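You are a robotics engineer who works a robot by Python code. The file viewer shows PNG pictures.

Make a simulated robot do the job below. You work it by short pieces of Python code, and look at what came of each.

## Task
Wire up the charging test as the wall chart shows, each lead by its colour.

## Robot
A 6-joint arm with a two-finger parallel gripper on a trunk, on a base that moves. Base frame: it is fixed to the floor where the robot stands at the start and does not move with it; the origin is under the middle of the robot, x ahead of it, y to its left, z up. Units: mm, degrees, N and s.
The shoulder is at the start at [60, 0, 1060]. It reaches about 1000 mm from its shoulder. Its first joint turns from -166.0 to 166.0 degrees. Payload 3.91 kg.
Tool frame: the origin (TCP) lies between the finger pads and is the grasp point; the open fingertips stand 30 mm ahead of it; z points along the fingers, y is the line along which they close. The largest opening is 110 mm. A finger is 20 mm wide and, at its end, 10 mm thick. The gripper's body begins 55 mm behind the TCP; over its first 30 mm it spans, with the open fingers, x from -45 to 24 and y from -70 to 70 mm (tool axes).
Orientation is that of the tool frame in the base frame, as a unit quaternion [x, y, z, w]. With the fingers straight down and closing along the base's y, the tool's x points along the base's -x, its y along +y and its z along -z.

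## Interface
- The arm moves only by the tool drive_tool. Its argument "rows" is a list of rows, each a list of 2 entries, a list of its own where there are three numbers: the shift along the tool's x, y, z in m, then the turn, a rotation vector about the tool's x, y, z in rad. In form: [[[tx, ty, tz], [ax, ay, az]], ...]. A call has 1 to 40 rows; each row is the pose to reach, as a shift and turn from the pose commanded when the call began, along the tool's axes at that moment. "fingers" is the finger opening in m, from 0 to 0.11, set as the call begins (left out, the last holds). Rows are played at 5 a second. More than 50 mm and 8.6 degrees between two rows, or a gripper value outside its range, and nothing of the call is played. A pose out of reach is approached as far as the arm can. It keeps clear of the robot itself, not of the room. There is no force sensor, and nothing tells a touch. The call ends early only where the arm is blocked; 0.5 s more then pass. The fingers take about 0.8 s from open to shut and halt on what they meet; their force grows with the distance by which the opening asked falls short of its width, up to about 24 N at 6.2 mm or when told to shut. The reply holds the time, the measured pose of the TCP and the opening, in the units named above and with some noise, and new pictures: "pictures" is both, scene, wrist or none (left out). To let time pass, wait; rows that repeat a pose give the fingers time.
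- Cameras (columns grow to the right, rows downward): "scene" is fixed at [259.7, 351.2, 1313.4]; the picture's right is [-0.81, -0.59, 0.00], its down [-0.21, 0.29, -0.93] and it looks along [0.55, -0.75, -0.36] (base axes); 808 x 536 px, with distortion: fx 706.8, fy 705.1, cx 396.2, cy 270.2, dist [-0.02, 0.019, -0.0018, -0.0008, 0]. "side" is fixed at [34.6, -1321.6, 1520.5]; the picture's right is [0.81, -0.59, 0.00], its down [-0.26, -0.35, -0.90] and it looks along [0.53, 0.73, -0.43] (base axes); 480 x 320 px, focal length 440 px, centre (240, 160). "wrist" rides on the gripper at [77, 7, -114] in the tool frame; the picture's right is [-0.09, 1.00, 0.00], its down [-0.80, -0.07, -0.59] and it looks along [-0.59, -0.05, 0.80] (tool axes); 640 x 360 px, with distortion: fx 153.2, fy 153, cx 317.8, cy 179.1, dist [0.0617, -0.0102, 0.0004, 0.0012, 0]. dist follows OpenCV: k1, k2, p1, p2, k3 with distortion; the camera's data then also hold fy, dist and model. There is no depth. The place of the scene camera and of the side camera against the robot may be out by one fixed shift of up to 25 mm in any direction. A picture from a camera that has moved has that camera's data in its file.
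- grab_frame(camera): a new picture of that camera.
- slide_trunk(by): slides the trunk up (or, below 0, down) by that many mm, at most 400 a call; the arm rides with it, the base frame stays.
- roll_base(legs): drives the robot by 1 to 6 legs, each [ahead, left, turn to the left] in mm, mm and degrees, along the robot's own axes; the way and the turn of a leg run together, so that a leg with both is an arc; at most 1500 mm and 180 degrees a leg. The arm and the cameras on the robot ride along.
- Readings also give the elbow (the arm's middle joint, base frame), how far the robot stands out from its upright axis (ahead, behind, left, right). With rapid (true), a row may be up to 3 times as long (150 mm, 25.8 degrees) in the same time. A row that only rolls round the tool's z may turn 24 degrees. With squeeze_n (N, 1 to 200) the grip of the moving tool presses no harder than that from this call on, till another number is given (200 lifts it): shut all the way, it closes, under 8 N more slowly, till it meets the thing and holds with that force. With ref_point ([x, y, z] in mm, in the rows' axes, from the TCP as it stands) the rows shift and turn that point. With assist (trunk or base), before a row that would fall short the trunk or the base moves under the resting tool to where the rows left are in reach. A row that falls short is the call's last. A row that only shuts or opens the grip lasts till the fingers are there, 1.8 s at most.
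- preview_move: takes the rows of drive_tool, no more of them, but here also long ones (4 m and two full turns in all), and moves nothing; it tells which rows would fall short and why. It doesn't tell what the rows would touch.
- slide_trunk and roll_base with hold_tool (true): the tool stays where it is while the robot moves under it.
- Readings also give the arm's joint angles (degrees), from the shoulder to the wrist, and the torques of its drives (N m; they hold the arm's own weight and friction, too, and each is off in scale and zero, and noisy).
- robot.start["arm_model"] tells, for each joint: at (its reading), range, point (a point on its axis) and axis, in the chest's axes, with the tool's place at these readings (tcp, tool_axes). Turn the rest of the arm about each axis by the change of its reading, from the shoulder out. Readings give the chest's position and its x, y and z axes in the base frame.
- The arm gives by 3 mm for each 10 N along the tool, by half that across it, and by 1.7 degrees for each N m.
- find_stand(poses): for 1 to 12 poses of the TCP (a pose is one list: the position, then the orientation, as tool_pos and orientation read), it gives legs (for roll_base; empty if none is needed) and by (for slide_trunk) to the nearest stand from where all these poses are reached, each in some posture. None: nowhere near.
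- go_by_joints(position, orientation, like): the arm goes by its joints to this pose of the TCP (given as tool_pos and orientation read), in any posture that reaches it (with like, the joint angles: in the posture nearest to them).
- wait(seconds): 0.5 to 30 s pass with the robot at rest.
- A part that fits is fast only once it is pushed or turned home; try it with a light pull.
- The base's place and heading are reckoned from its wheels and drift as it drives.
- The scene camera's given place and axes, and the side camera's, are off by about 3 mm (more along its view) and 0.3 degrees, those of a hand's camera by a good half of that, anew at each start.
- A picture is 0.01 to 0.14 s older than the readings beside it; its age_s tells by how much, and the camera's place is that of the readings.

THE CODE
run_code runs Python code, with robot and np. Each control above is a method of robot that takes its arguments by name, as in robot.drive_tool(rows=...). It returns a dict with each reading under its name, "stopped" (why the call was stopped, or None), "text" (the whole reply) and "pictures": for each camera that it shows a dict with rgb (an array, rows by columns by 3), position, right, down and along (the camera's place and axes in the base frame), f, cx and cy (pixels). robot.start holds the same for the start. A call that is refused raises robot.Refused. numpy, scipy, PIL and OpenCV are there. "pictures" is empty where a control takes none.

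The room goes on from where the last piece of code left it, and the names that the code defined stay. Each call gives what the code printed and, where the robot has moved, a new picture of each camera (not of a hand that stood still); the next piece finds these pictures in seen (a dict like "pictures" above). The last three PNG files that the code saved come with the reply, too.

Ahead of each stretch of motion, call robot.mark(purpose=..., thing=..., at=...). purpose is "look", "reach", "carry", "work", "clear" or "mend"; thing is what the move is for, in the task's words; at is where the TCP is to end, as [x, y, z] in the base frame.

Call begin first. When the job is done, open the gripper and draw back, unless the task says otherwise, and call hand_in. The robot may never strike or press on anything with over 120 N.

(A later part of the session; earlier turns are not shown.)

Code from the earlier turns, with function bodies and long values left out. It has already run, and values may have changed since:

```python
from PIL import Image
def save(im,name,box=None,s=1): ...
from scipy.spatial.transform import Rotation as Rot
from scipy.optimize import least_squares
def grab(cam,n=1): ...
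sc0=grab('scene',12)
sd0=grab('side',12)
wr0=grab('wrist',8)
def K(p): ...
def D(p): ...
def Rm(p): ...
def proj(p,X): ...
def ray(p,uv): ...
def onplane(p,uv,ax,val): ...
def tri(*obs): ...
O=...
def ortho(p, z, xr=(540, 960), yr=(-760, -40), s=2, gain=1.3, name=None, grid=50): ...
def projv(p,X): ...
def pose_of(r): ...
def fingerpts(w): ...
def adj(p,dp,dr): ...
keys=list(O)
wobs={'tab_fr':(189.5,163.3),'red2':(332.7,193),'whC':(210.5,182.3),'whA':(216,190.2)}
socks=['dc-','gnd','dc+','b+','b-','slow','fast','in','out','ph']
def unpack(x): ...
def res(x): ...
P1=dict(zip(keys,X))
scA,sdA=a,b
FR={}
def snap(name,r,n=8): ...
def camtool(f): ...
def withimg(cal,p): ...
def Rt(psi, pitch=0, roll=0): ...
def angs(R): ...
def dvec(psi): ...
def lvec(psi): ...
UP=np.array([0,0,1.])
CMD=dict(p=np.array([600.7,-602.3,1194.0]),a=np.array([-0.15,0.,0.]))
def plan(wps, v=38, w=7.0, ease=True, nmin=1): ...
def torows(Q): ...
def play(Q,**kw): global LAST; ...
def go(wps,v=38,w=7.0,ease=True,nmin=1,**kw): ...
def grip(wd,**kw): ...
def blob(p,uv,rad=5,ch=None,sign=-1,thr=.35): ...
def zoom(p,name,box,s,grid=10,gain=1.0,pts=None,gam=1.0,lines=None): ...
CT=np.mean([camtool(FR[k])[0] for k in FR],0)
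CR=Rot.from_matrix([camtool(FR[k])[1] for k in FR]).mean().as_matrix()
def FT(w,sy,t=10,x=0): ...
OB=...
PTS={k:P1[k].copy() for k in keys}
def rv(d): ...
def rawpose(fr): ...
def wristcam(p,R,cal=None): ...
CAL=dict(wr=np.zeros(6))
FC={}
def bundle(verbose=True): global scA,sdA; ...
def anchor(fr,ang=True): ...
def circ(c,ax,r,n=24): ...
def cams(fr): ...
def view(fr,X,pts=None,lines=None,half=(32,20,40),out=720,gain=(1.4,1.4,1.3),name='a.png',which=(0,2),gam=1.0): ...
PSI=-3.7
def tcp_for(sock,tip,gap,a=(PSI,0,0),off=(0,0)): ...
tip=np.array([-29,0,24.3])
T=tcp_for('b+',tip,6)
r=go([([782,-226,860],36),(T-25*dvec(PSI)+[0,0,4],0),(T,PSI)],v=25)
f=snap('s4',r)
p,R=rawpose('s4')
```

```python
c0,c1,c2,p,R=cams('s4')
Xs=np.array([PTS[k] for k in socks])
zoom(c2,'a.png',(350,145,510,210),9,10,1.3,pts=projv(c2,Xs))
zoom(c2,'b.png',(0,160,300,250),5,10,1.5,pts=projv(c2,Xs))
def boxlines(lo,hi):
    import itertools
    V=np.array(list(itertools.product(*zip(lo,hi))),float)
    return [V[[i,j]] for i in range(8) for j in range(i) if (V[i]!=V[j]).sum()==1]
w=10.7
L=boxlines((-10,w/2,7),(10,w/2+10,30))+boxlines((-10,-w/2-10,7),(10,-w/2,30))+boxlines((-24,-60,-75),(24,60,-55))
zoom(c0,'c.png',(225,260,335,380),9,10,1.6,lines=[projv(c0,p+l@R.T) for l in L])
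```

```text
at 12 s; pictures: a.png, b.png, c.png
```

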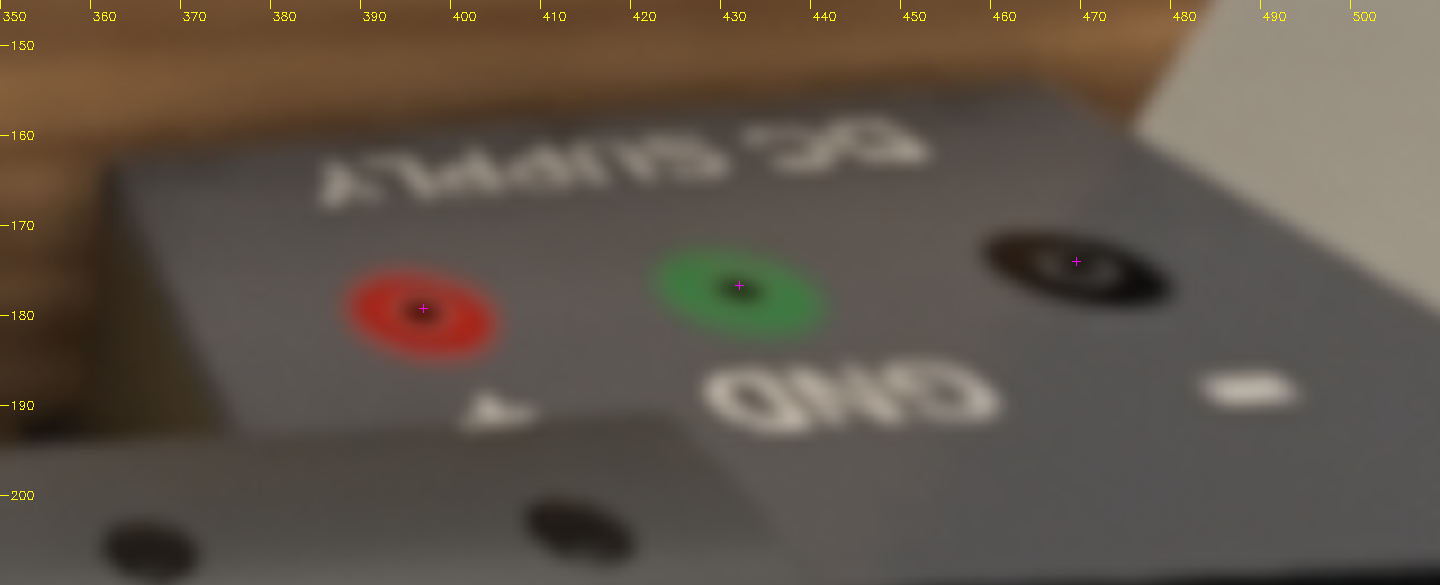

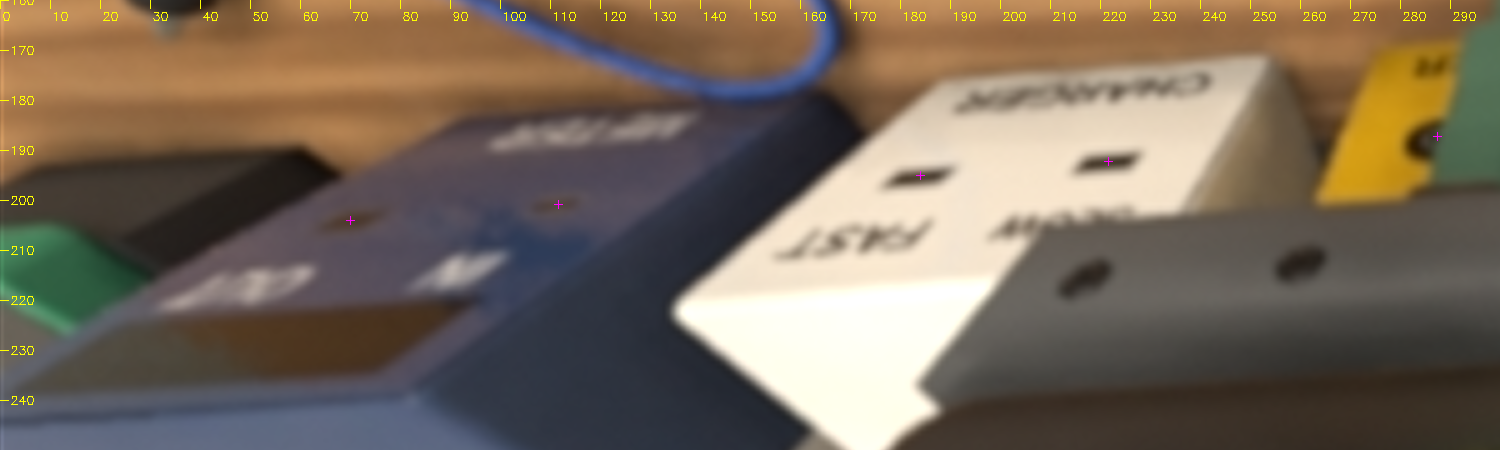

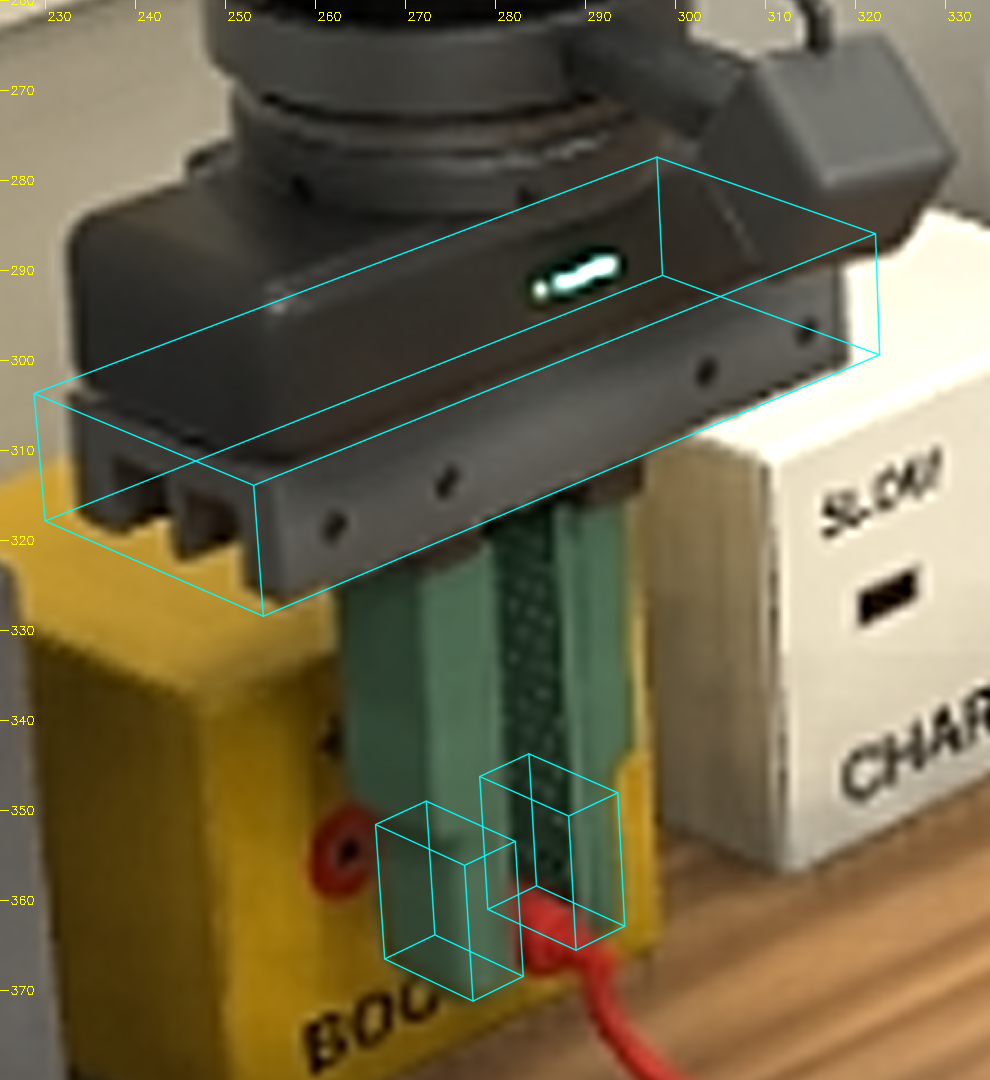

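```python
TP={'T1':np.array([24,-45,-63.]),'T2':np.array([24,-25,-63.]),'T3':np.array([24,25,-63.]),'T4':np.array([24,45,-63.])}
wS={k:blob(FR['s1']['wr'],uv,7) for k,uv in dict(T1=(217,215.5),T2=(260,212.5),T3=(366.7,206.3),T4=(414.4,203.8)).items()}
wc=wristcam(np.zeros(3),np.eye(3))
for k in TP: TP[k]=onplane(wc,wS[k],0,24.); print(k,wS[k],TP[k].round(1))
def bundle(verbose=True,last=3):
    global scA,sdA
    frs=sorted({o[0] for o in OB},key=lambda s:int(s[1:])); pk=sorted({o[2] for o in OB if isinstance(o[2],str) and o[2] not in TP})
    raw={k:rawpose(k) for k in frs}
    groups={}
    for o in OB: groups.setdefault((o[0],o[1]),[]).append(o)
    G={g:(np.array([o[3] for o in L],float),np.array([o[4] for o in L])[:,None]) for g,L in groups.items()}
    n0=28
    def un(x):
        a=adj(sc0,x[:3]+x[3:6],x[6:9]); b=adj(sd0,x[:3]+x[9:12],x[12:15])
        fc=x[n0:n0+6*len(frs)].reshape(-1,6); X=dict(zip(pk,x[n0+6*len(frs):].reshape(-1,3)))
        T={k:(raw[k][0]+c[:3],rv(c[3:])@raw[k][1]) for k,c in zip(frs,fc)}
        tp={'T1':np.array([x[24],-x[26],x[25]]),'T2':np.array([x[24],-x[27],x[25]]),'T3':np.array([x[24],x[27],x[25]]),'T4':np.array([x[24],x[26],x[25]])}
        return a,b,fc,X,T,tp
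    def res(x,show=False):
        a,b,fc,X,T,tp=un(x)
        r=[x[:3]/15,x[3:6]/2.5,x[6:9]/.25,x[9:12]/2.5,x[12:15]/.25,x[15:18]/1.5,x[18:21]/.25,[(x[24]-24)/.7]]
        for k,c in zip(frs,fc): r.append(c/(np.array([4,4,.6,.1,.1,.4]) if k=='s0' else np.array([.6,.6,.6,.1,.1,.1])))
        for (fr,cam),L in groups.items():
            p,R=T[fr]; c=a if cam=='sc' else b if cam=='sd' else wristcam(p,R,x[15:21])
            Y=np.array([(p+R@tp[o[2]] if o[2] in tp else X[o[2]]) if isinstance(o[2],str) else p+R@np.array(o[2]) for o in L])
            e=projv(c,Y)-G[fr,cam][0]; r.append((e/G[fr,cam][1]).ravel())
            if show:
                for o,ee in zip(L,e):
                    if np.abs(ee).max()>2.2*o[4] and fr in frs[-last:]: print('  big',o[:3],ee.round(2))
        Sx=np.array([X[k] for k in socks]); r.append((Sx[:,2]-x[21])/.15); r.append((Sx@dvec(x[22])-x[23])/.25)
        return np.concatenate(r)
    xs=CAL['x'] if len(CAL['x'])==n0 else np.r_[CAL['x'],24,TP['T4'][2],TP['T4'][1],TP['T3'][1]]
    x0=np.r_[xs,np.array([FC.get(k,np.zeros(6)) for k in frs]).ravel(),np.array([PTS[k] for k in pk]).ravel()]
    sol=least_squares(res,x0,loss='soft_l1',f_scale=2,x_scale='jac',max_nfev=15); x=sol.x
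    scA,sdA,fc,X,T,tp=un(x); PTS.update(X); TP.update(tp); FC.update(zip(frs,fc)); CAL['x']=x[:n0].copy(); CAL['wr']=x[15:21].copy(); CAL['T'].update(T)
    if verbose:
        print('cost',round(sol.cost,1),'n',len(OB)); print('sc',(x[:3]+x[3:6]).round(2),x[6:9].round(2),'sd',(x[:3]+x[9:12]).round(2),x[12:15].round(2),'wr',x[15:21].round(2),'z,psi,d',x[21:28].round(2))
        for k in frs[-last:]: print(k,FC[k].round(2),T[k][0].round(2),angs(T[k][1]).round(2))
        res(x,True)
def eblob(p,uv,A,ch=None,sign=-1,thr=.35):
    # centroid inside an ellipse window uv + A@unit disc
    im=p['f32']; g=(im.mean(2) if ch is None else im@np.array(ch,float))*sign; Ai=np.linalg.inv(A); u=np.array(uv,float)
    R=int(np.abs(A).sum(1).max()*1.4)+2
    for it in range(4):
        u0,v0=int(round(u[0])),int(round(u[1]))
        if u0-R<0 or v0-R<0 or u0+R>=g.shape[1] or v0+R>=g.shape[0]: return None,0
        sub=g[v0-R:v0+R+1,u0-R:u0+R+1]; yy,xx=np.mgrid[v0-R:v0+R+1,u0-R:u0+R+1]
        rr=np.linalg.norm(np.stack([xx-u[0],yy-u[1]],-1)@Ai.T,axis=-1)
        bg=np.median(sub[(rr>.95)&(rr<1.35)]); s=(sub-bg)*(rr<=1)
        if s.max()<=0: return None,0
        w=np.clip(s-thr*s.max(),0,None); w=np.minimum(w,w.max()*.7); u=np.array([(w*xx).sum(),(w*yy).sum()])/w.sum()
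    return u,s.max()
SK={'dc-':(12,12,None,-1),'gnd':(12,12,[-.5,1,-.5],1),'dc+':(12,12,[1,-.5,-.5],1),'b+':(12,12,[0,1,0],-1),'b-':(12,12,None,-1),'slow':(10,7,None,-1),'fast':(10,7,None,-1),'in':(7,4.5,[0,0,1],-1),'out':(9.5,6,[0,0,1],-1),'ph':(7,4.5,[0,1,0],-1)}
def auto(fr,wr=(),sc=('T1','T2','T3','T4'),sd=(),show=True):
    global OB
    c0,c1,c2,p,R=cams(fr); new=[]
    for k in wr:
        a,b,ch,sg=SK[k]; X=PTS[k]; u=projv(c2,np.array([X,X+a*lvec(PSI),X-a*lvec(PSI),X+b*UP,X-b*UP]))
        A=np.c_[(u[1]-u[2])/2,(u[3]-u[4])/2]; v,s=eblob(c2,u[0],A,ch,sg)
        if v is None: continue
        new.append((fr,'wr',k,tuple(v),.2 if s>25 else .45)); 
        if show: print(' wr',k,v.round(2),(v-u[0]).round(2),round(float(s)))
    for cam,c,L in(('sc',c0,sc),('sd',c1,sd)):
        if not L: continue
        U=projv(c,np.array([p+R@TP[k] for k in L]))
        for k,u in zip(L,U):
            v,s=eblob(c,u,np.eye(2)*(2.8 if cam=='sc' else 2.0))
            if v is None or s<10 or np.linalg.norm(v-u)>2.2: print(' skip',cam,k); continue
            new.append((fr,cam,k,tuple(v),.2 if cam=='sc' else .4))
            if show: print(' '+cam,k,v.round(2),(v-u).round(2),round(float(s)))
    ks={o[:3] for o in new}; OB=[o for o in OB if o[:3] not in ks]+new
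OB+=[('s1','wr',k,tuple(wS[k]),.3) for k in wS]
auto('s1',wr=(),sd=('T1','T2','T3')); auto('s2',wr=('slow','fast'),sc=(),sd=('T1','T2','T3','T4'))
auto('s3',wr=('slow',),sc=(),sd=('T1','T2','T3','T4'))
auto('s4',wr=('dc-','gnd','dc+','slow','fast','in','out'))
OB+=[('s3','sc',FT(10.7,1),(338.3,437.4),.4),('s4','sc',FT(10.7,1),(272.3,368.9),.4),('s4','wr','b+',(321.6,185.4),.4)]
bundle(last=5)
```

```text
T1 [217.39 215.56] [ 24.  -44.2 -64.8]
T2 [260.13 212.57] [ 24.  -24.1 -64.8]
T3 [366.63 206.4 ] [ 24.  25. -65.]
T4 [413.98 203.77] [ 24.   45.1 -64.8]
 sc T1 [646.    40.93] [-0.73  0.85] 28
 sc T2 [641.    41.85] [-0.92  1.15] 26
 sc T3 [628.16  43.54] [-1.35  1.3 ] 26
 sc T4 [622.82  43.88] [-1.27  0.78] 22
 sd T1 [250.    95.46] [0.57 0.89] 53
 sd T2 [244.    92.77] [0.51 0.58] 56
 sd T3 [230.   87.5] [0.25 0.86] 31
 wr slow [105.9  186.86] [ 0.08 -0.03] 118
 wr fast [ 42.91 162.92] [ 0.12 -0.03] 127
 sd T1 [229. 155.] [0.93 0.47] 55
 sd T2 [222.52 154.48] [0.51 0.49] 23
 sd T3 [207.5 153. ] [0.18 0.35] 22
 sd T4 [200.91 153.31] [-0.45  1.13] 38
 wr slow [ 72.01 209.35] [2.74 0.02] 123
 sd T1 [231.  164.3] [0.96 0.57] 55
 sd T2 [224.71 163.47] [0.71 0.27] 32
 sd T3 [209.5 162. ] [0.1  0.13] 32
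 sd T4 [203.23 162.18] [-0.24  0.79] 42
 wr dc- [470.18 175.23] [0.63 1.19] 55
 wr gnd [432.12 177.78] [0.03 1.1 ] 46
 wr dc+ [396.87 180.18] [-0.12  0.96] 97
 wr slow [221.45 192.5 ] [-0.17  0.33] 106
 wr fast [183.65 195.44] [-0.32  0.37] 103
 wr in [110.85 200.98] [-0.69  0.23] 15
 wr out [ 70.32 204.11] [0.38 0.12] 27
 sc T1 [314.55 296.92] [0.46 0.67] 36
 sc T2 [303.49 301.3 ] [0.31 0.52] 35
 sc T3 [274.53 313.72] [-0.53  1.37] 36
 sc T4 [262.19 318.48] [-0.74  0.97] 35
cost 41.3 n 141
sc [14.   -7.89 -1.02] [ 0.09  0.1  -0.32] sd [15.55 -9.12  2.5 ] [ 0.07 -0.06 -0.06] wr [-1.3   0.76  1.87  0.01 -0.04 -0.02] z,psi,d [844.45  -3.73 950.7   23.05 -63.53  45.77  25.23]
s0 [-1.43 -1.86  0.02 -0.04 -0.01 -0.19] [ 371.26 -231.47 1194.12] [-0.12 -0.    0.12]
s1 [-0.04  0.36  0.19  0.08 -0.02  0.01] [ 600.56 -602.06 1194.  ] [ 0.1  -0.03  0.32]
s2 [ 0.07  0.01 -0.25 -0.07 -0.    0.01] [ 770.23 -221.1   863.34] [42.27 -0.01  0.14]
s3 [ 0.19 -0.71  0.4  -0.02 -0.04 -0.06] [ 773.73 -226.97  831.5 ] [42.74 -0.2   0.19]
s4 [-0.21  0.31 -0.35 -0.04  0.04  0.07] [ 901.55 -260.27  869.1 ] [-3.81  0.17  0.3 ]
at 12 s; pictures: none, as the robot has not moved
```

```python
def tool_y0(fr,cam,uv,y=0):
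    C=cams(fr); c=C[cam]; p,R=C[3:]; o=R.T@(c['position']-p); d=R.T@ray(c,uv); return o+d*(y-o[1])/d[1]
def ridge(c,u,v0,v1,ch=None,sign=1):
    g=c['f32'].mean(2) if ch is None else c['f32']@np.array(ch,float)
    return (g[v0:v1+1,u]*sign).round(0)
c0,c1,c2,p,R=cams('s3')
def wood(im): return (im[...,0]-im[...,2])/(im.sum(-1)+1)
for u in (316,318,321,324):
    s=wood(c0['f32'])[422:436,u]; w=np.clip(np.median(s[[0,1,-1,-2]])-s,0,None); w=np.clip(w-.25*w.max(),0,None); v=(w*np.arange(422,436)).sum()/w.sum(); print(u,v.round(2),tool_y0('s3',0,(u,v)).round(2))
for uv in [(314.3,428.7),(327.2,428),(351,426.3),(355,425.9)]: print(tool_y0('s3',0,uv).round(2))
for v in (175,177,179):
    s=wood(c2['f32'])[v,314:324]; w=np.clip(s.max()-s,0,None); w=np.clip(w-.4*w.max(),0,None); u=(w*np.arange(314,324)).sum()/w.sum()
    wc=wristcam(np.zeros(3),np.eye(3)); print(v,u.round(2),onplane(wc,(u,v),2,23.6).round(2))
print(onplane(wc,(315.8,142),2,23.6))
```

```text
316 428.64 [-27.28   0.    24.87]
318 428.85 [-24.81   0.    25.4 ]
321 428.55 [-21.06   0.    25.28]
324 428.25 [-17.31   0.    25.14]
[-29.39   0.    24.79]
[-13.31   0.    25.11]
[16.57  0.   25.11]
[21.62  0.   24.94]
175 319.75 [-18.47   0.77  23.6 ]
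177 319.42 [-21.12   0.19  23.6 ]
179 319.55 [-23.87   0.11  23.6 ]
[19.69339088  0.1362045  23.6       ]
at 12 s; pictures: none, as the robot has not moved
```

```python
def err(fr,sock,tip):
    p,R=CAL['T'][fr]; e=p+R@tip-PTS[sock]; o=np.array([e@dvec(PSI),e@lvec(PSI),e[2]]); print('tip rel. socket (depth,left,up)',o.round(2),'ang',angs(R).round(2)); return o
def step(dd,dl=0,du=0): return dd*dvec(PSI)+dl*lvec(PSI)+du*UP
tip=np.array([-29.4,0.1,25.0])
e=err('s4','b+',tip)
r=go([(CMD['p']+step(-1.5-e[0],-e[1],-e[2]),CMD['a'])],v=3,ease=False)
f=snap('s5',r)
auto('s5',wr=('dc-','gnd','dc+','slow','fast','out'),show=False); bundle(last=2); e=err('s5','b+',tip)
p,R=CAL['T']['s5']
view('s5',PTS['b+']-8*dvec(PSI),pts=[p+R@(tip+[x,0,0]) for x in(0,16,42,51)]+[PTS['b+']],half=(24,20,20),gain=(1.6,1.4,1.8))
```

```text
tip rel. socket (depth,left,up) [-4.69 -1.65 -0.24] ang [-3.81  0.17  0.3 ]
t 12.9 rows 2 cmd [ 904.  -257.   868.9] [-3.7  0.   0. ] meas-cmd [ 1.  -0.8  0.8] [-0.08  0.23  0.12] w 10.7 
   q [-16.3, 60.3, 0.0, 63.2, 0.1, 56.1, 20.1] tau [-0.64, -28.44, 0.0, -5.97, -0.76, 0.04, 0.03] chest [230.4, -371.8, 1059.7]
cost 43.3 n 151
sc [14.58 -7.67 -1.08] [ 0.09  0.11 -0.36] sd [15.8  -8.79  2.4 ] [ 0.08 -0.05 -0.06] wr [-1.27  0.76  1.83  0.   -0.03 -0.02] z,psi,d [844.44  -3.75 950.62  23.06 -63.54  45.8   25.25]
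s4 [-0.32  0.26 -0.4  -0.04  0.05  0.04] [ 901.44 -260.32  869.05] [-3.84  0.16  0.29]
s5 [ 0.22  0.16  0.16 -0.02 -0.02  0.08] [ 904.76 -258.35  869.59] [-3.76  0.1   0.25]
tip rel. socket (depth,left,up) [-1.47  0.53  0.22] ang [-3.76  0.1   0.25]
  cam 0 box (243, 332, 291, 380) s 15 xoff 0
  cam 2 box (298, 157, 338, 197) s 18 xoff 720
at 13 s; pictures: scene, wrist, side, a.png
```

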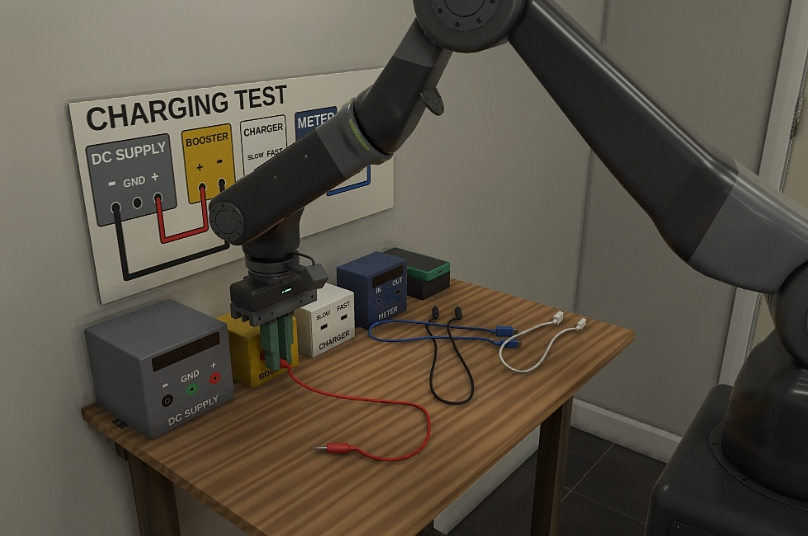

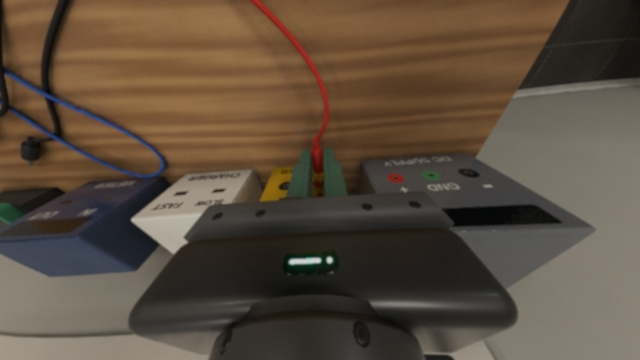

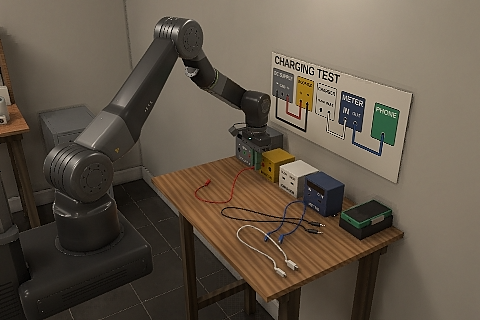

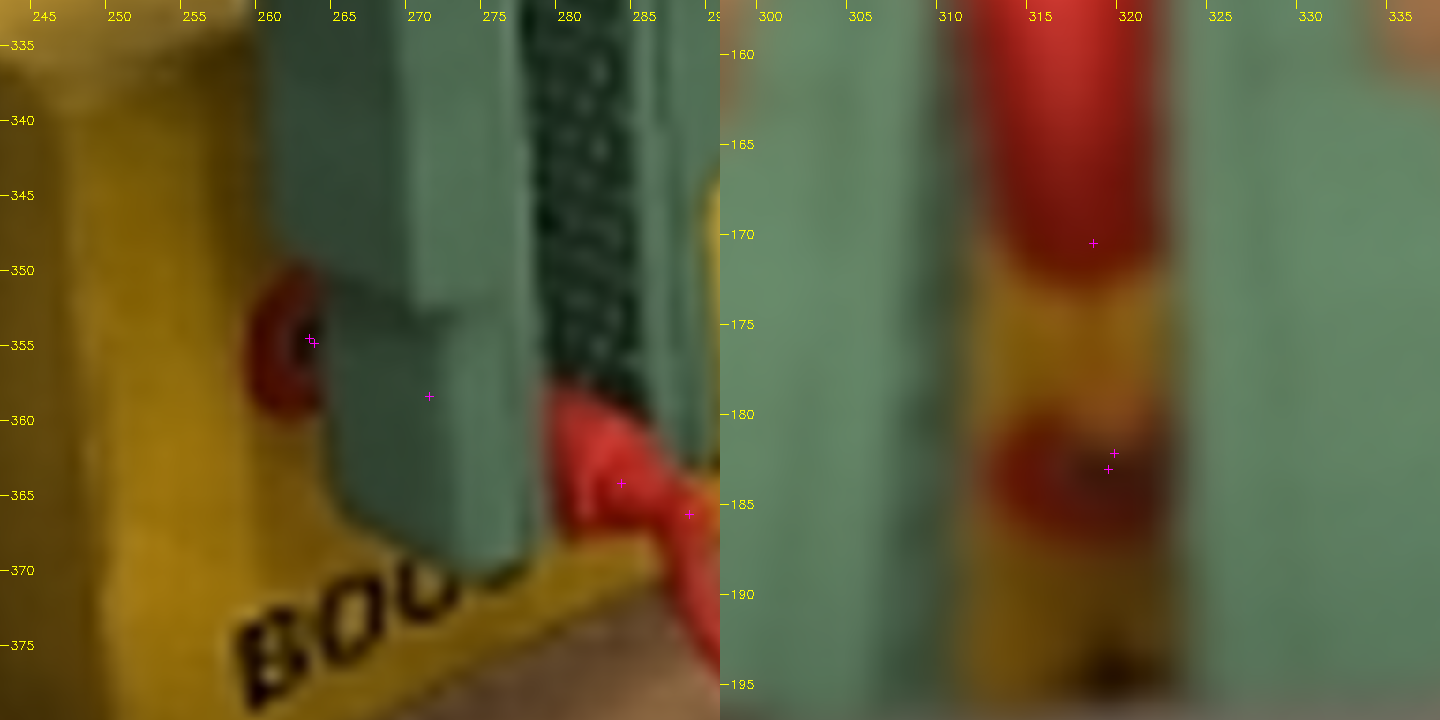

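```python
robot.mark(purpose='work',thing='red plug into BOOSTER +',at=tcp_for('b+',tip,-16).tolist())
r=go([(CMD['p']+step(7.5,-.4,-.2),CMD['a'])],v=2.5,ease=False)
f=snap('s6',r)
auto('s6',wr=('dc-','gnd','dc+','slow','fast','out'),show=False); bundle(last=1); e=err('s6','b+',tip)
p,R=CAL['T']['s6']
view('s6',PTS['b+']-8*dvec(PSI),pts=[p+R@(tip+[x,0,0]) for x in(0,16,42,51)]+[PTS['b+']],half=(24,20,30),gain=(1.6,1.4,1.8))
```

```text
t 14.1 rows 4 cmd [ 911.5 -257.9  868.7] [-3.7  0.   0. ] meas-cmd [-1.  -0.6  0.6] [-0.08  0.23  0.12] w 10.7 
   q [-16.0, 61.0, 0.0, 61.6, 0.1, 57.0, 19.9] tau [-0.42, -26.63, 0.07, -6.32, -0.72, -0.64, -0.02] chest [227.6, -372.3, 1060.1]
cost 45.5 n 161
sc [14.72 -7.78 -1.19] [ 0.08  0.12 -0.36] sd [16.01 -8.81  2.31] [ 0.08 -0.04 -0.06] wr [-1.28  0.78  1.81  0.01 -0.02 -0.02] z,psi,d [844.45  -3.74 950.5   22.98 -63.49  45.86  25.29]
s6 [ 0.26  0.05  0.09 -0.06  0.01 -0.04] [ 911.08 -259.25  869.69] [-3.75  0.17  0.25]
tip rel. socket (depth,left,up) [5.02 0.07 0.35] ang [-3.75  0.17  0.25]
  cam 0 box (243, 332, 291, 380) s 15 xoff 0
  cam 2 box (288, 142, 348, 202) s 12 xoff 720
at 14 s; pictures: scene, wrist, side, a.png
```

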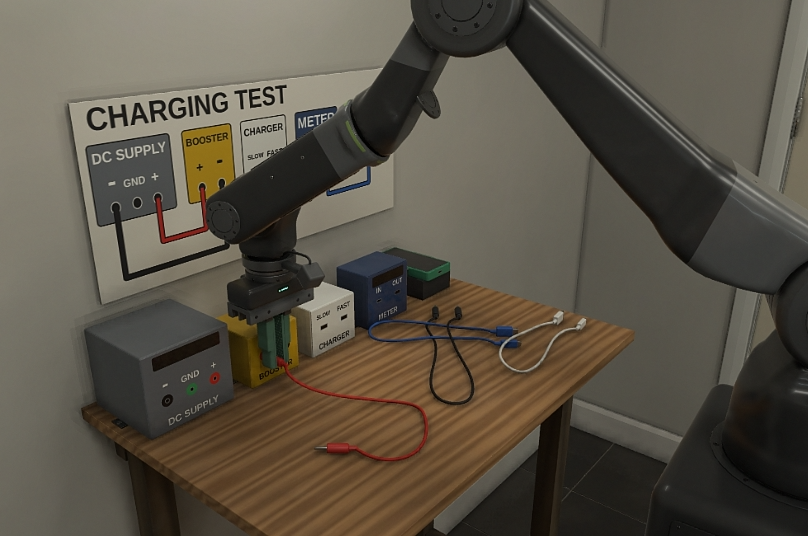

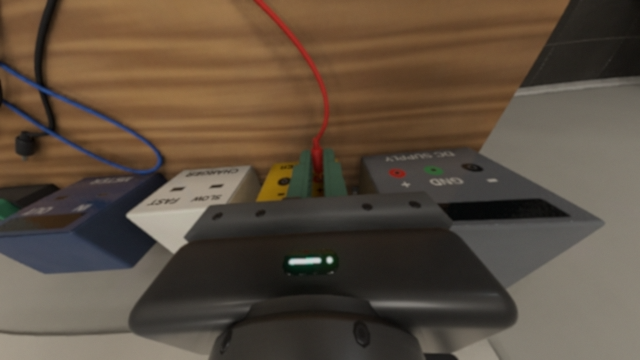

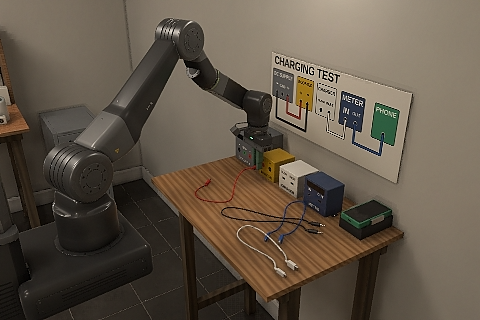

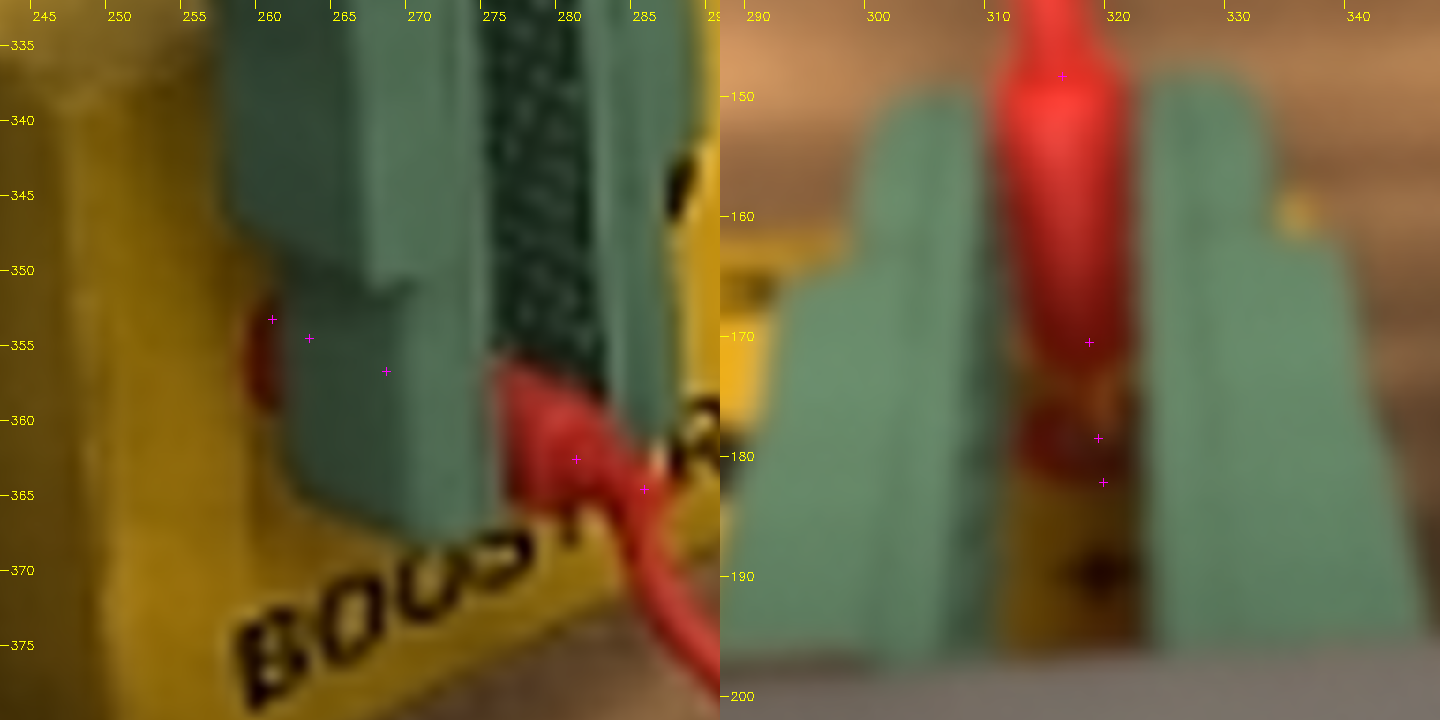

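```python
r=go([(CMD['p']+step(13,0,-.2),CMD['a'])],v=3,ease=False)
f=snap('s7',r)
auto('s7',wr=('dc-','gnd','dc+','slow','fast','out'),show=False); bundle(last=1); e=err('s7','b+',tip)
p,R=CAL['T']['s7']
view('s7',PTS['b+']-8*dvec(PSI),pts=[p+R@(tip+[x,0,0]) for x in(0,16,42,51)]+[PTS['b+']],half=(24,20,30),gain=(1.6,1.4,1.8))
```

```text
t 15.3 rows 5 cmd [ 924.4 -258.7  868.5] [-3.7  0.   0. ] meas-cmd [-1.6 -1.3  2.5] [-0.08 -0.34 -0.13] w 10.7 
   q [-15.8, 62.5, 0.0, 58.3, -0.1, 59.6, 19.8] tau [-0.61, -27.06, -0.28, -8.17, -0.98, -1.76, -0.05] chest [227.7, -371.6, 1059.9]
cost 50.7 n 171
sc [14.79 -7.62 -1.26] [ 0.08  0.11 -0.37] sd [15.92 -8.87  2.32] [ 0.08 -0.04 -0.06] wr [-1.25  0.78  1.74  0.01 -0.02 -0.03] z,psi,d [844.44  -3.75 950.62  22.98 -63.53  45.9   25.28]
s7 [-0.31  0.06  0.15 -0.03  0.07  0.05] [ 922.26 -259.89  870.03] [-3.75 -0.42 -0.12]
tip rel. socket (depth,left,up) [15.88 -0.01  0.39] ang [-3.75 -0.42 -0.12]
  cam 0 box (243, 332, 291, 380) s 15 xoff 0
  cam 2 box (288, 133, 348, 193) s 12 xoff 720
at 16 s; pictures: scene, wrist, side, a.png
```

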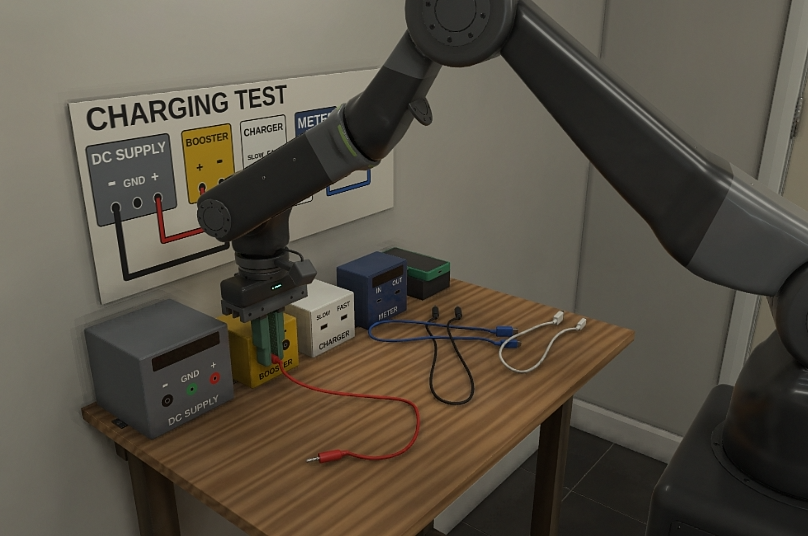

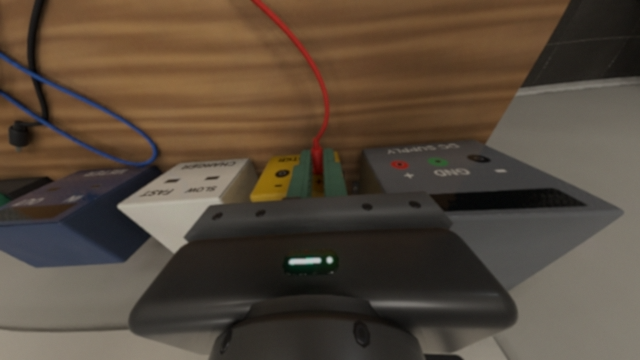

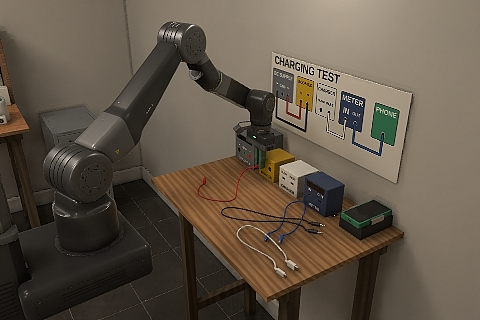

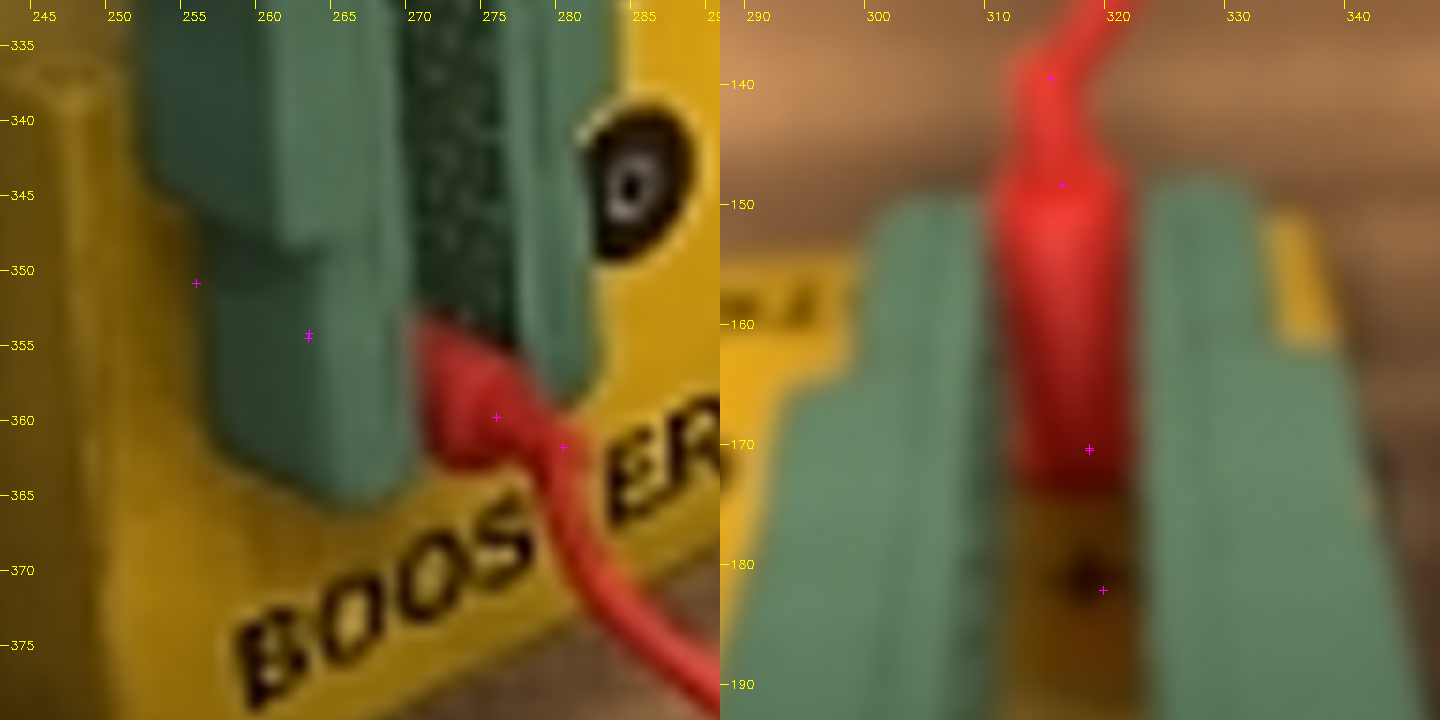

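```python
r=go([(CMD['p']+step(2.2,0,0),CMD['a'])],v=3,ease=False)
f=snap('s8',r)
auto('s8',wr=('dc-','gnd','dc+','slow','fast','b-'),show=False); bundle(last=1); e=err('s8','b+',tip)
```

```text
t 16.1 rows 1 cmd [ 926.6 -258.9  868.5] [-3.7  0.   0. ] meas-cmd [-3.4 -1.1  2.5] [-0.09 -0.68 -0.37] w 10.7 
   q [-15.7, 62.7, 0.0, 57.8, 0.0, 60.1, 19.5] tau [1.18, -28.13, 0.2, -9.98, -1.59, -3.09, -0.03] chest [227.2, -371.5, 1059.9]
cost 54.9 n 181
sc [14.76 -7.51 -1.17] [ 0.08  0.1  -0.37] sd [15.73 -8.82  2.26] [ 0.08 -0.05 -0.07] wr [-1.2   0.77  1.75  0.01 -0.03 -0.03] z,psi,d [844.53  -3.77 950.81  23.02 -63.54  45.9   25.26]
s8 [-0.66 -0.01 -0.54 -0.   -0.02  0.05] [ 922.68 -259.81  869.98] [-3.72 -0.7  -0.19]
tip rel. socket (depth,left,up) [16.03  0.07  0.12] ang [-3.72 -0.7  -0.19]
at 16 s; pictures: scene, wrist, side
```

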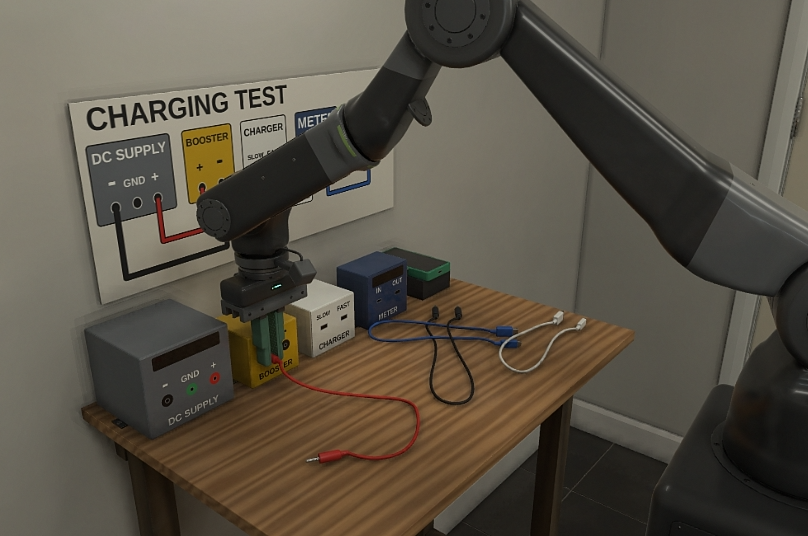

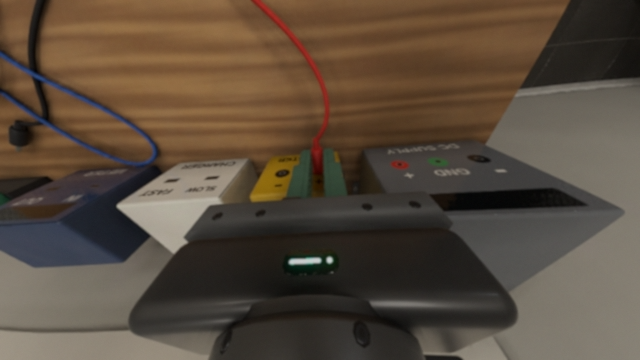

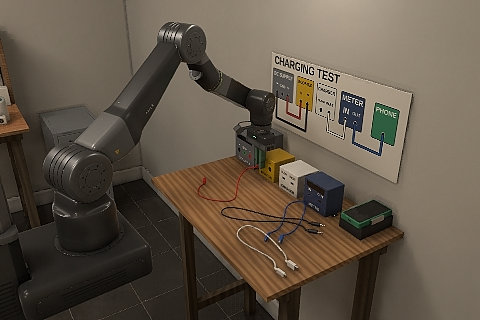

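```python
r=go([(CMD['p']+step(-5.6,0,0),CMD['a'])],v=3,ease=False)
f=snap('s9',r)
auto('s9',wr=('dc-','gnd','dc+','slow','fast','b-'),show=False); bundle(last=1); e=err('s9','b+',tip)
c0,c1,c2,p,R=cams('s9')
zoom(c0,'a.png',(295,435,365,475),18,5,1.3)
```

```text
t 16.7 rows 2 cmd [ 921.  -258.5  868.5] [-3.7  0.   0. ] meas-cmd [ 2.  -1.5  2.2] [-0.2   0.01 -0.34] w 10.7 
   q [-15.8, 62.3, 0.0, 58.7, -0.1, 59.0, 19.7] tau [-1.81, -26.67, -0.1, -5.86, -0.53, -0.27, 0.04] chest [229.4, -372.5, 1059.8]
cost 61.9 n 191
sc [14.69 -7.26 -1.26] [ 0.08  0.09 -0.37] sd [15.61 -8.99  2.24] [ 0.08 -0.07 -0.06] wr [-1.17  0.77  1.68  0.01 -0.03 -0.03] z,psi,d [844.61  -3.76 950.94  23.03 -63.59  45.94  25.26]
s9 [-0.87 -0.7  -0.36 -0.01  0.16  0.02] [ 922.61 -259.79  869.96] [-3.71 -0.21 -0.07]
tip rel. socket (depth,left,up) [16.04  0.04  0.26] ang [-3.71 -0.21 -0.07]
at 17 s; pictures: scene, wrist, side, a.png
```

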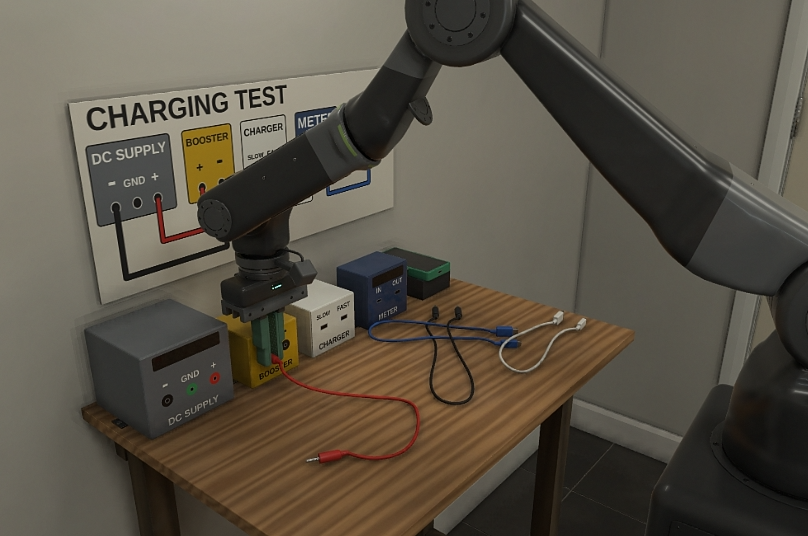

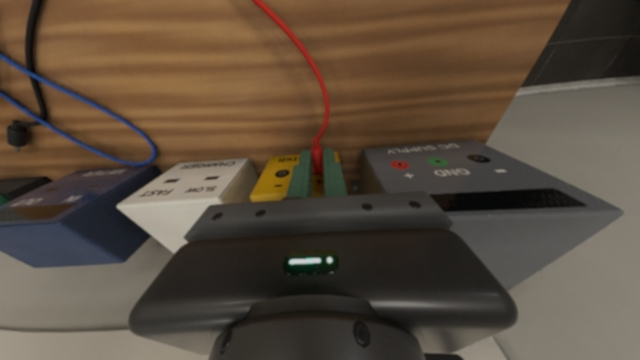

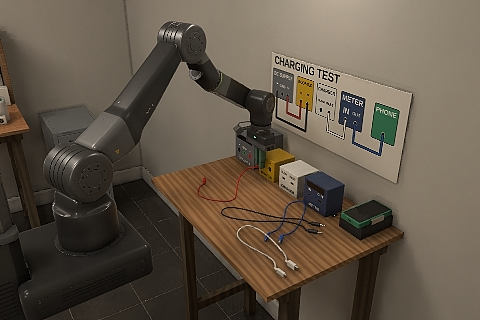

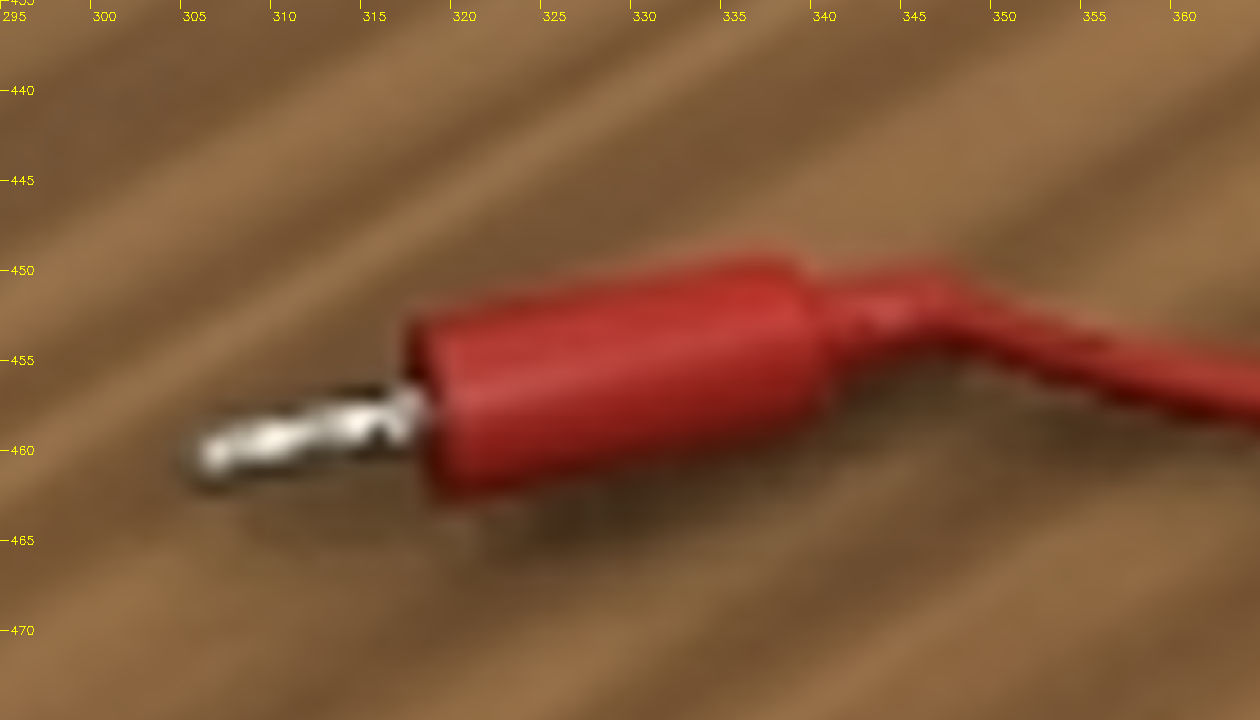

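```python
r=go([(CMD['p']+step(-1.3,0,0),CMD['a'])],v=3,ease=False)
f=snap('s10',r)
auto('s10',wr=('dc-','gnd','dc+','slow','fast','b-'),show=False); bundle(last=1); e=err('s10','b+',tip)
def plugline(c,pts,z):
    X=np.array([onplane(c,u,2,z) for u in pts]); d=X[0]-X[-1]; psi=np.degrees(np.arctan2(d[1],d[0]))
    print(X.round(1),round(psi,1),np.linalg.norm(np.diff(X,axis=0),axis=1).round(1)); return X,psi
X,psi=plugline(scA,[(305.3,460.7),(318.5,457.9),(340,453.6),(347.5,452)],806)
```

```text
t 17.0 rows 1 cmd [ 919.7 -258.4  868.5] [-3.7  0.   0. ] meas-cmd [ 3.2 -1.6  2.2] [-0.2   0.12 -0.23] w 10.7 
   q [-15.8, 62.1, 0.0, 59.0, -0.2, 58.7, 19.8] tau [-1.35, -28.01, 0.23, -4.59, -0.46, 0.49, 0.02] chest [229.6, -371.5, 1060.3]
cost 64.8 n 201
sc [14.66 -7.27 -1.25] [ 0.08  0.09 -0.37] sd [15.49 -8.96  2.26] [ 0.08 -0.07 -0.07] wr [-1.18  0.77  1.68  0.02 -0.02 -0.04] z,psi,d [844.58  -3.77 951.01  23.04 -63.61  45.92  25.24]
s10 [-0.1   0.32  0.2  -0.05  0.07  0.11] [ 922.55 -259.84  869.83] [-3.76 -0.07 -0.02]
tip rel. socket (depth,left,up) [16.01  0.03  0.24] ang [-3.76 -0.07 -0.02]
[[ 760.5 -152.2  806. ]
 [ 751.6 -165.3  806. ]
 [ 736.5 -186.5  806. ]
 [ 731.3 -194.2  806. ]] 55.1 [15.8 26.   9.3]
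at 17 s; pictures: scene, wrist, side
```

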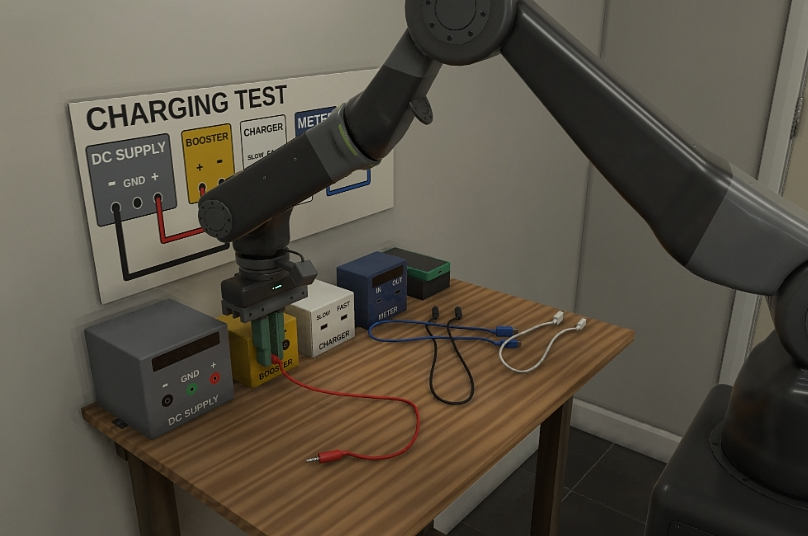

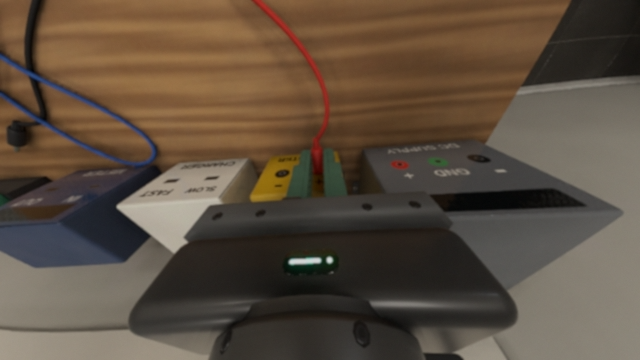

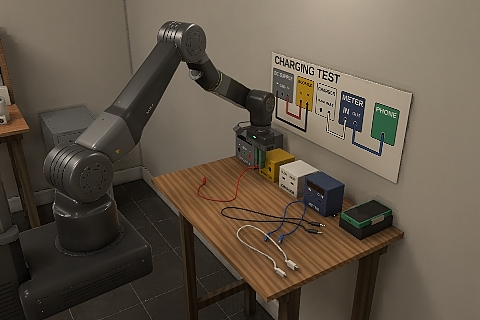

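```python
robot.mark(purpose='clear',thing='red plug in BOOSTER +',at=[905,-257,905])
r=grip(28)
OFF=np.array([.7,-.7,.3])
G=X[1]-16*dvec(psi); G[2]=831.3; print(G)
robot.mark(purpose='reach',thing='red lead, second plug',at=G.tolist())
r=go([(CMD['p']+step(-6,0,26),PSI),([850,-228,912],18),(G+[8,-3,40]-OFF,52),(G+[0,0,15]-OFF,psi),(G-OFF,psi)],v=28)
f=snap('s11',r); p,R=rawpose('s11'); print(p,angs(R))
view('s11',p+R@[0,0,25],pts=[p+R@[x,0,25.3] for x in(-32,-16,10,19)],half=(30,20,40))
view('s11',PTS['b+']-15*dvec(PSI),half=(24,14,40),which=(0,1),name='b.png')
```

```text
t 17.6 rows 1 cmd [ 919.7 -258.4  868.5] [-3.7  0.   0. ] meas-cmd [ 1.2 -1.1  0.5] [-0.2   0.13 -0.34] w 27.7 
   q [-15.8, 62.0, 0.0, 59.4, -0.2, 58.5, 19.8] tau [-0.98, -29.3, 0.25, -6.05, -0.7, 0.03, -0.01] chest [229.5, -371.4, 1060.3]
[ 742.47507488 -178.43327895  831.3       ]
t 20.7 rows 13 cmd [ 741.8 -177.7  831. ] [55.1  0.   0. ] meas-cmd [ 0.5  0.4 -0.4] [-0.12 -0.16 -0.3 ] w 27.7 
   q [-30.7, 53.5, 0.0, 90.3, -0.6, 36.2, -23.7] tau [-0.46, -23.63, -0.2, -3.58, -0.48, 0.07, 0.0] chest [229.3, -371.5, 1059.2]
[ 741.5998666  -176.54367456  830.32231124] [55.10356611 -0.2609253  -0.16762441]
  cam 0 box (301, 426, 361, 486) s 12 xoff 0
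  cam 2 box (277, 119, 357, 199) s 9 xoff 720
  cam 0 box (246, 333, 294, 381) s 15 xoff 0
  cam 1 box (245, 151, 273, 179) s 25 xoff 720
at 21 s; pictures: scene, wrist, side, a.png, b.png
```

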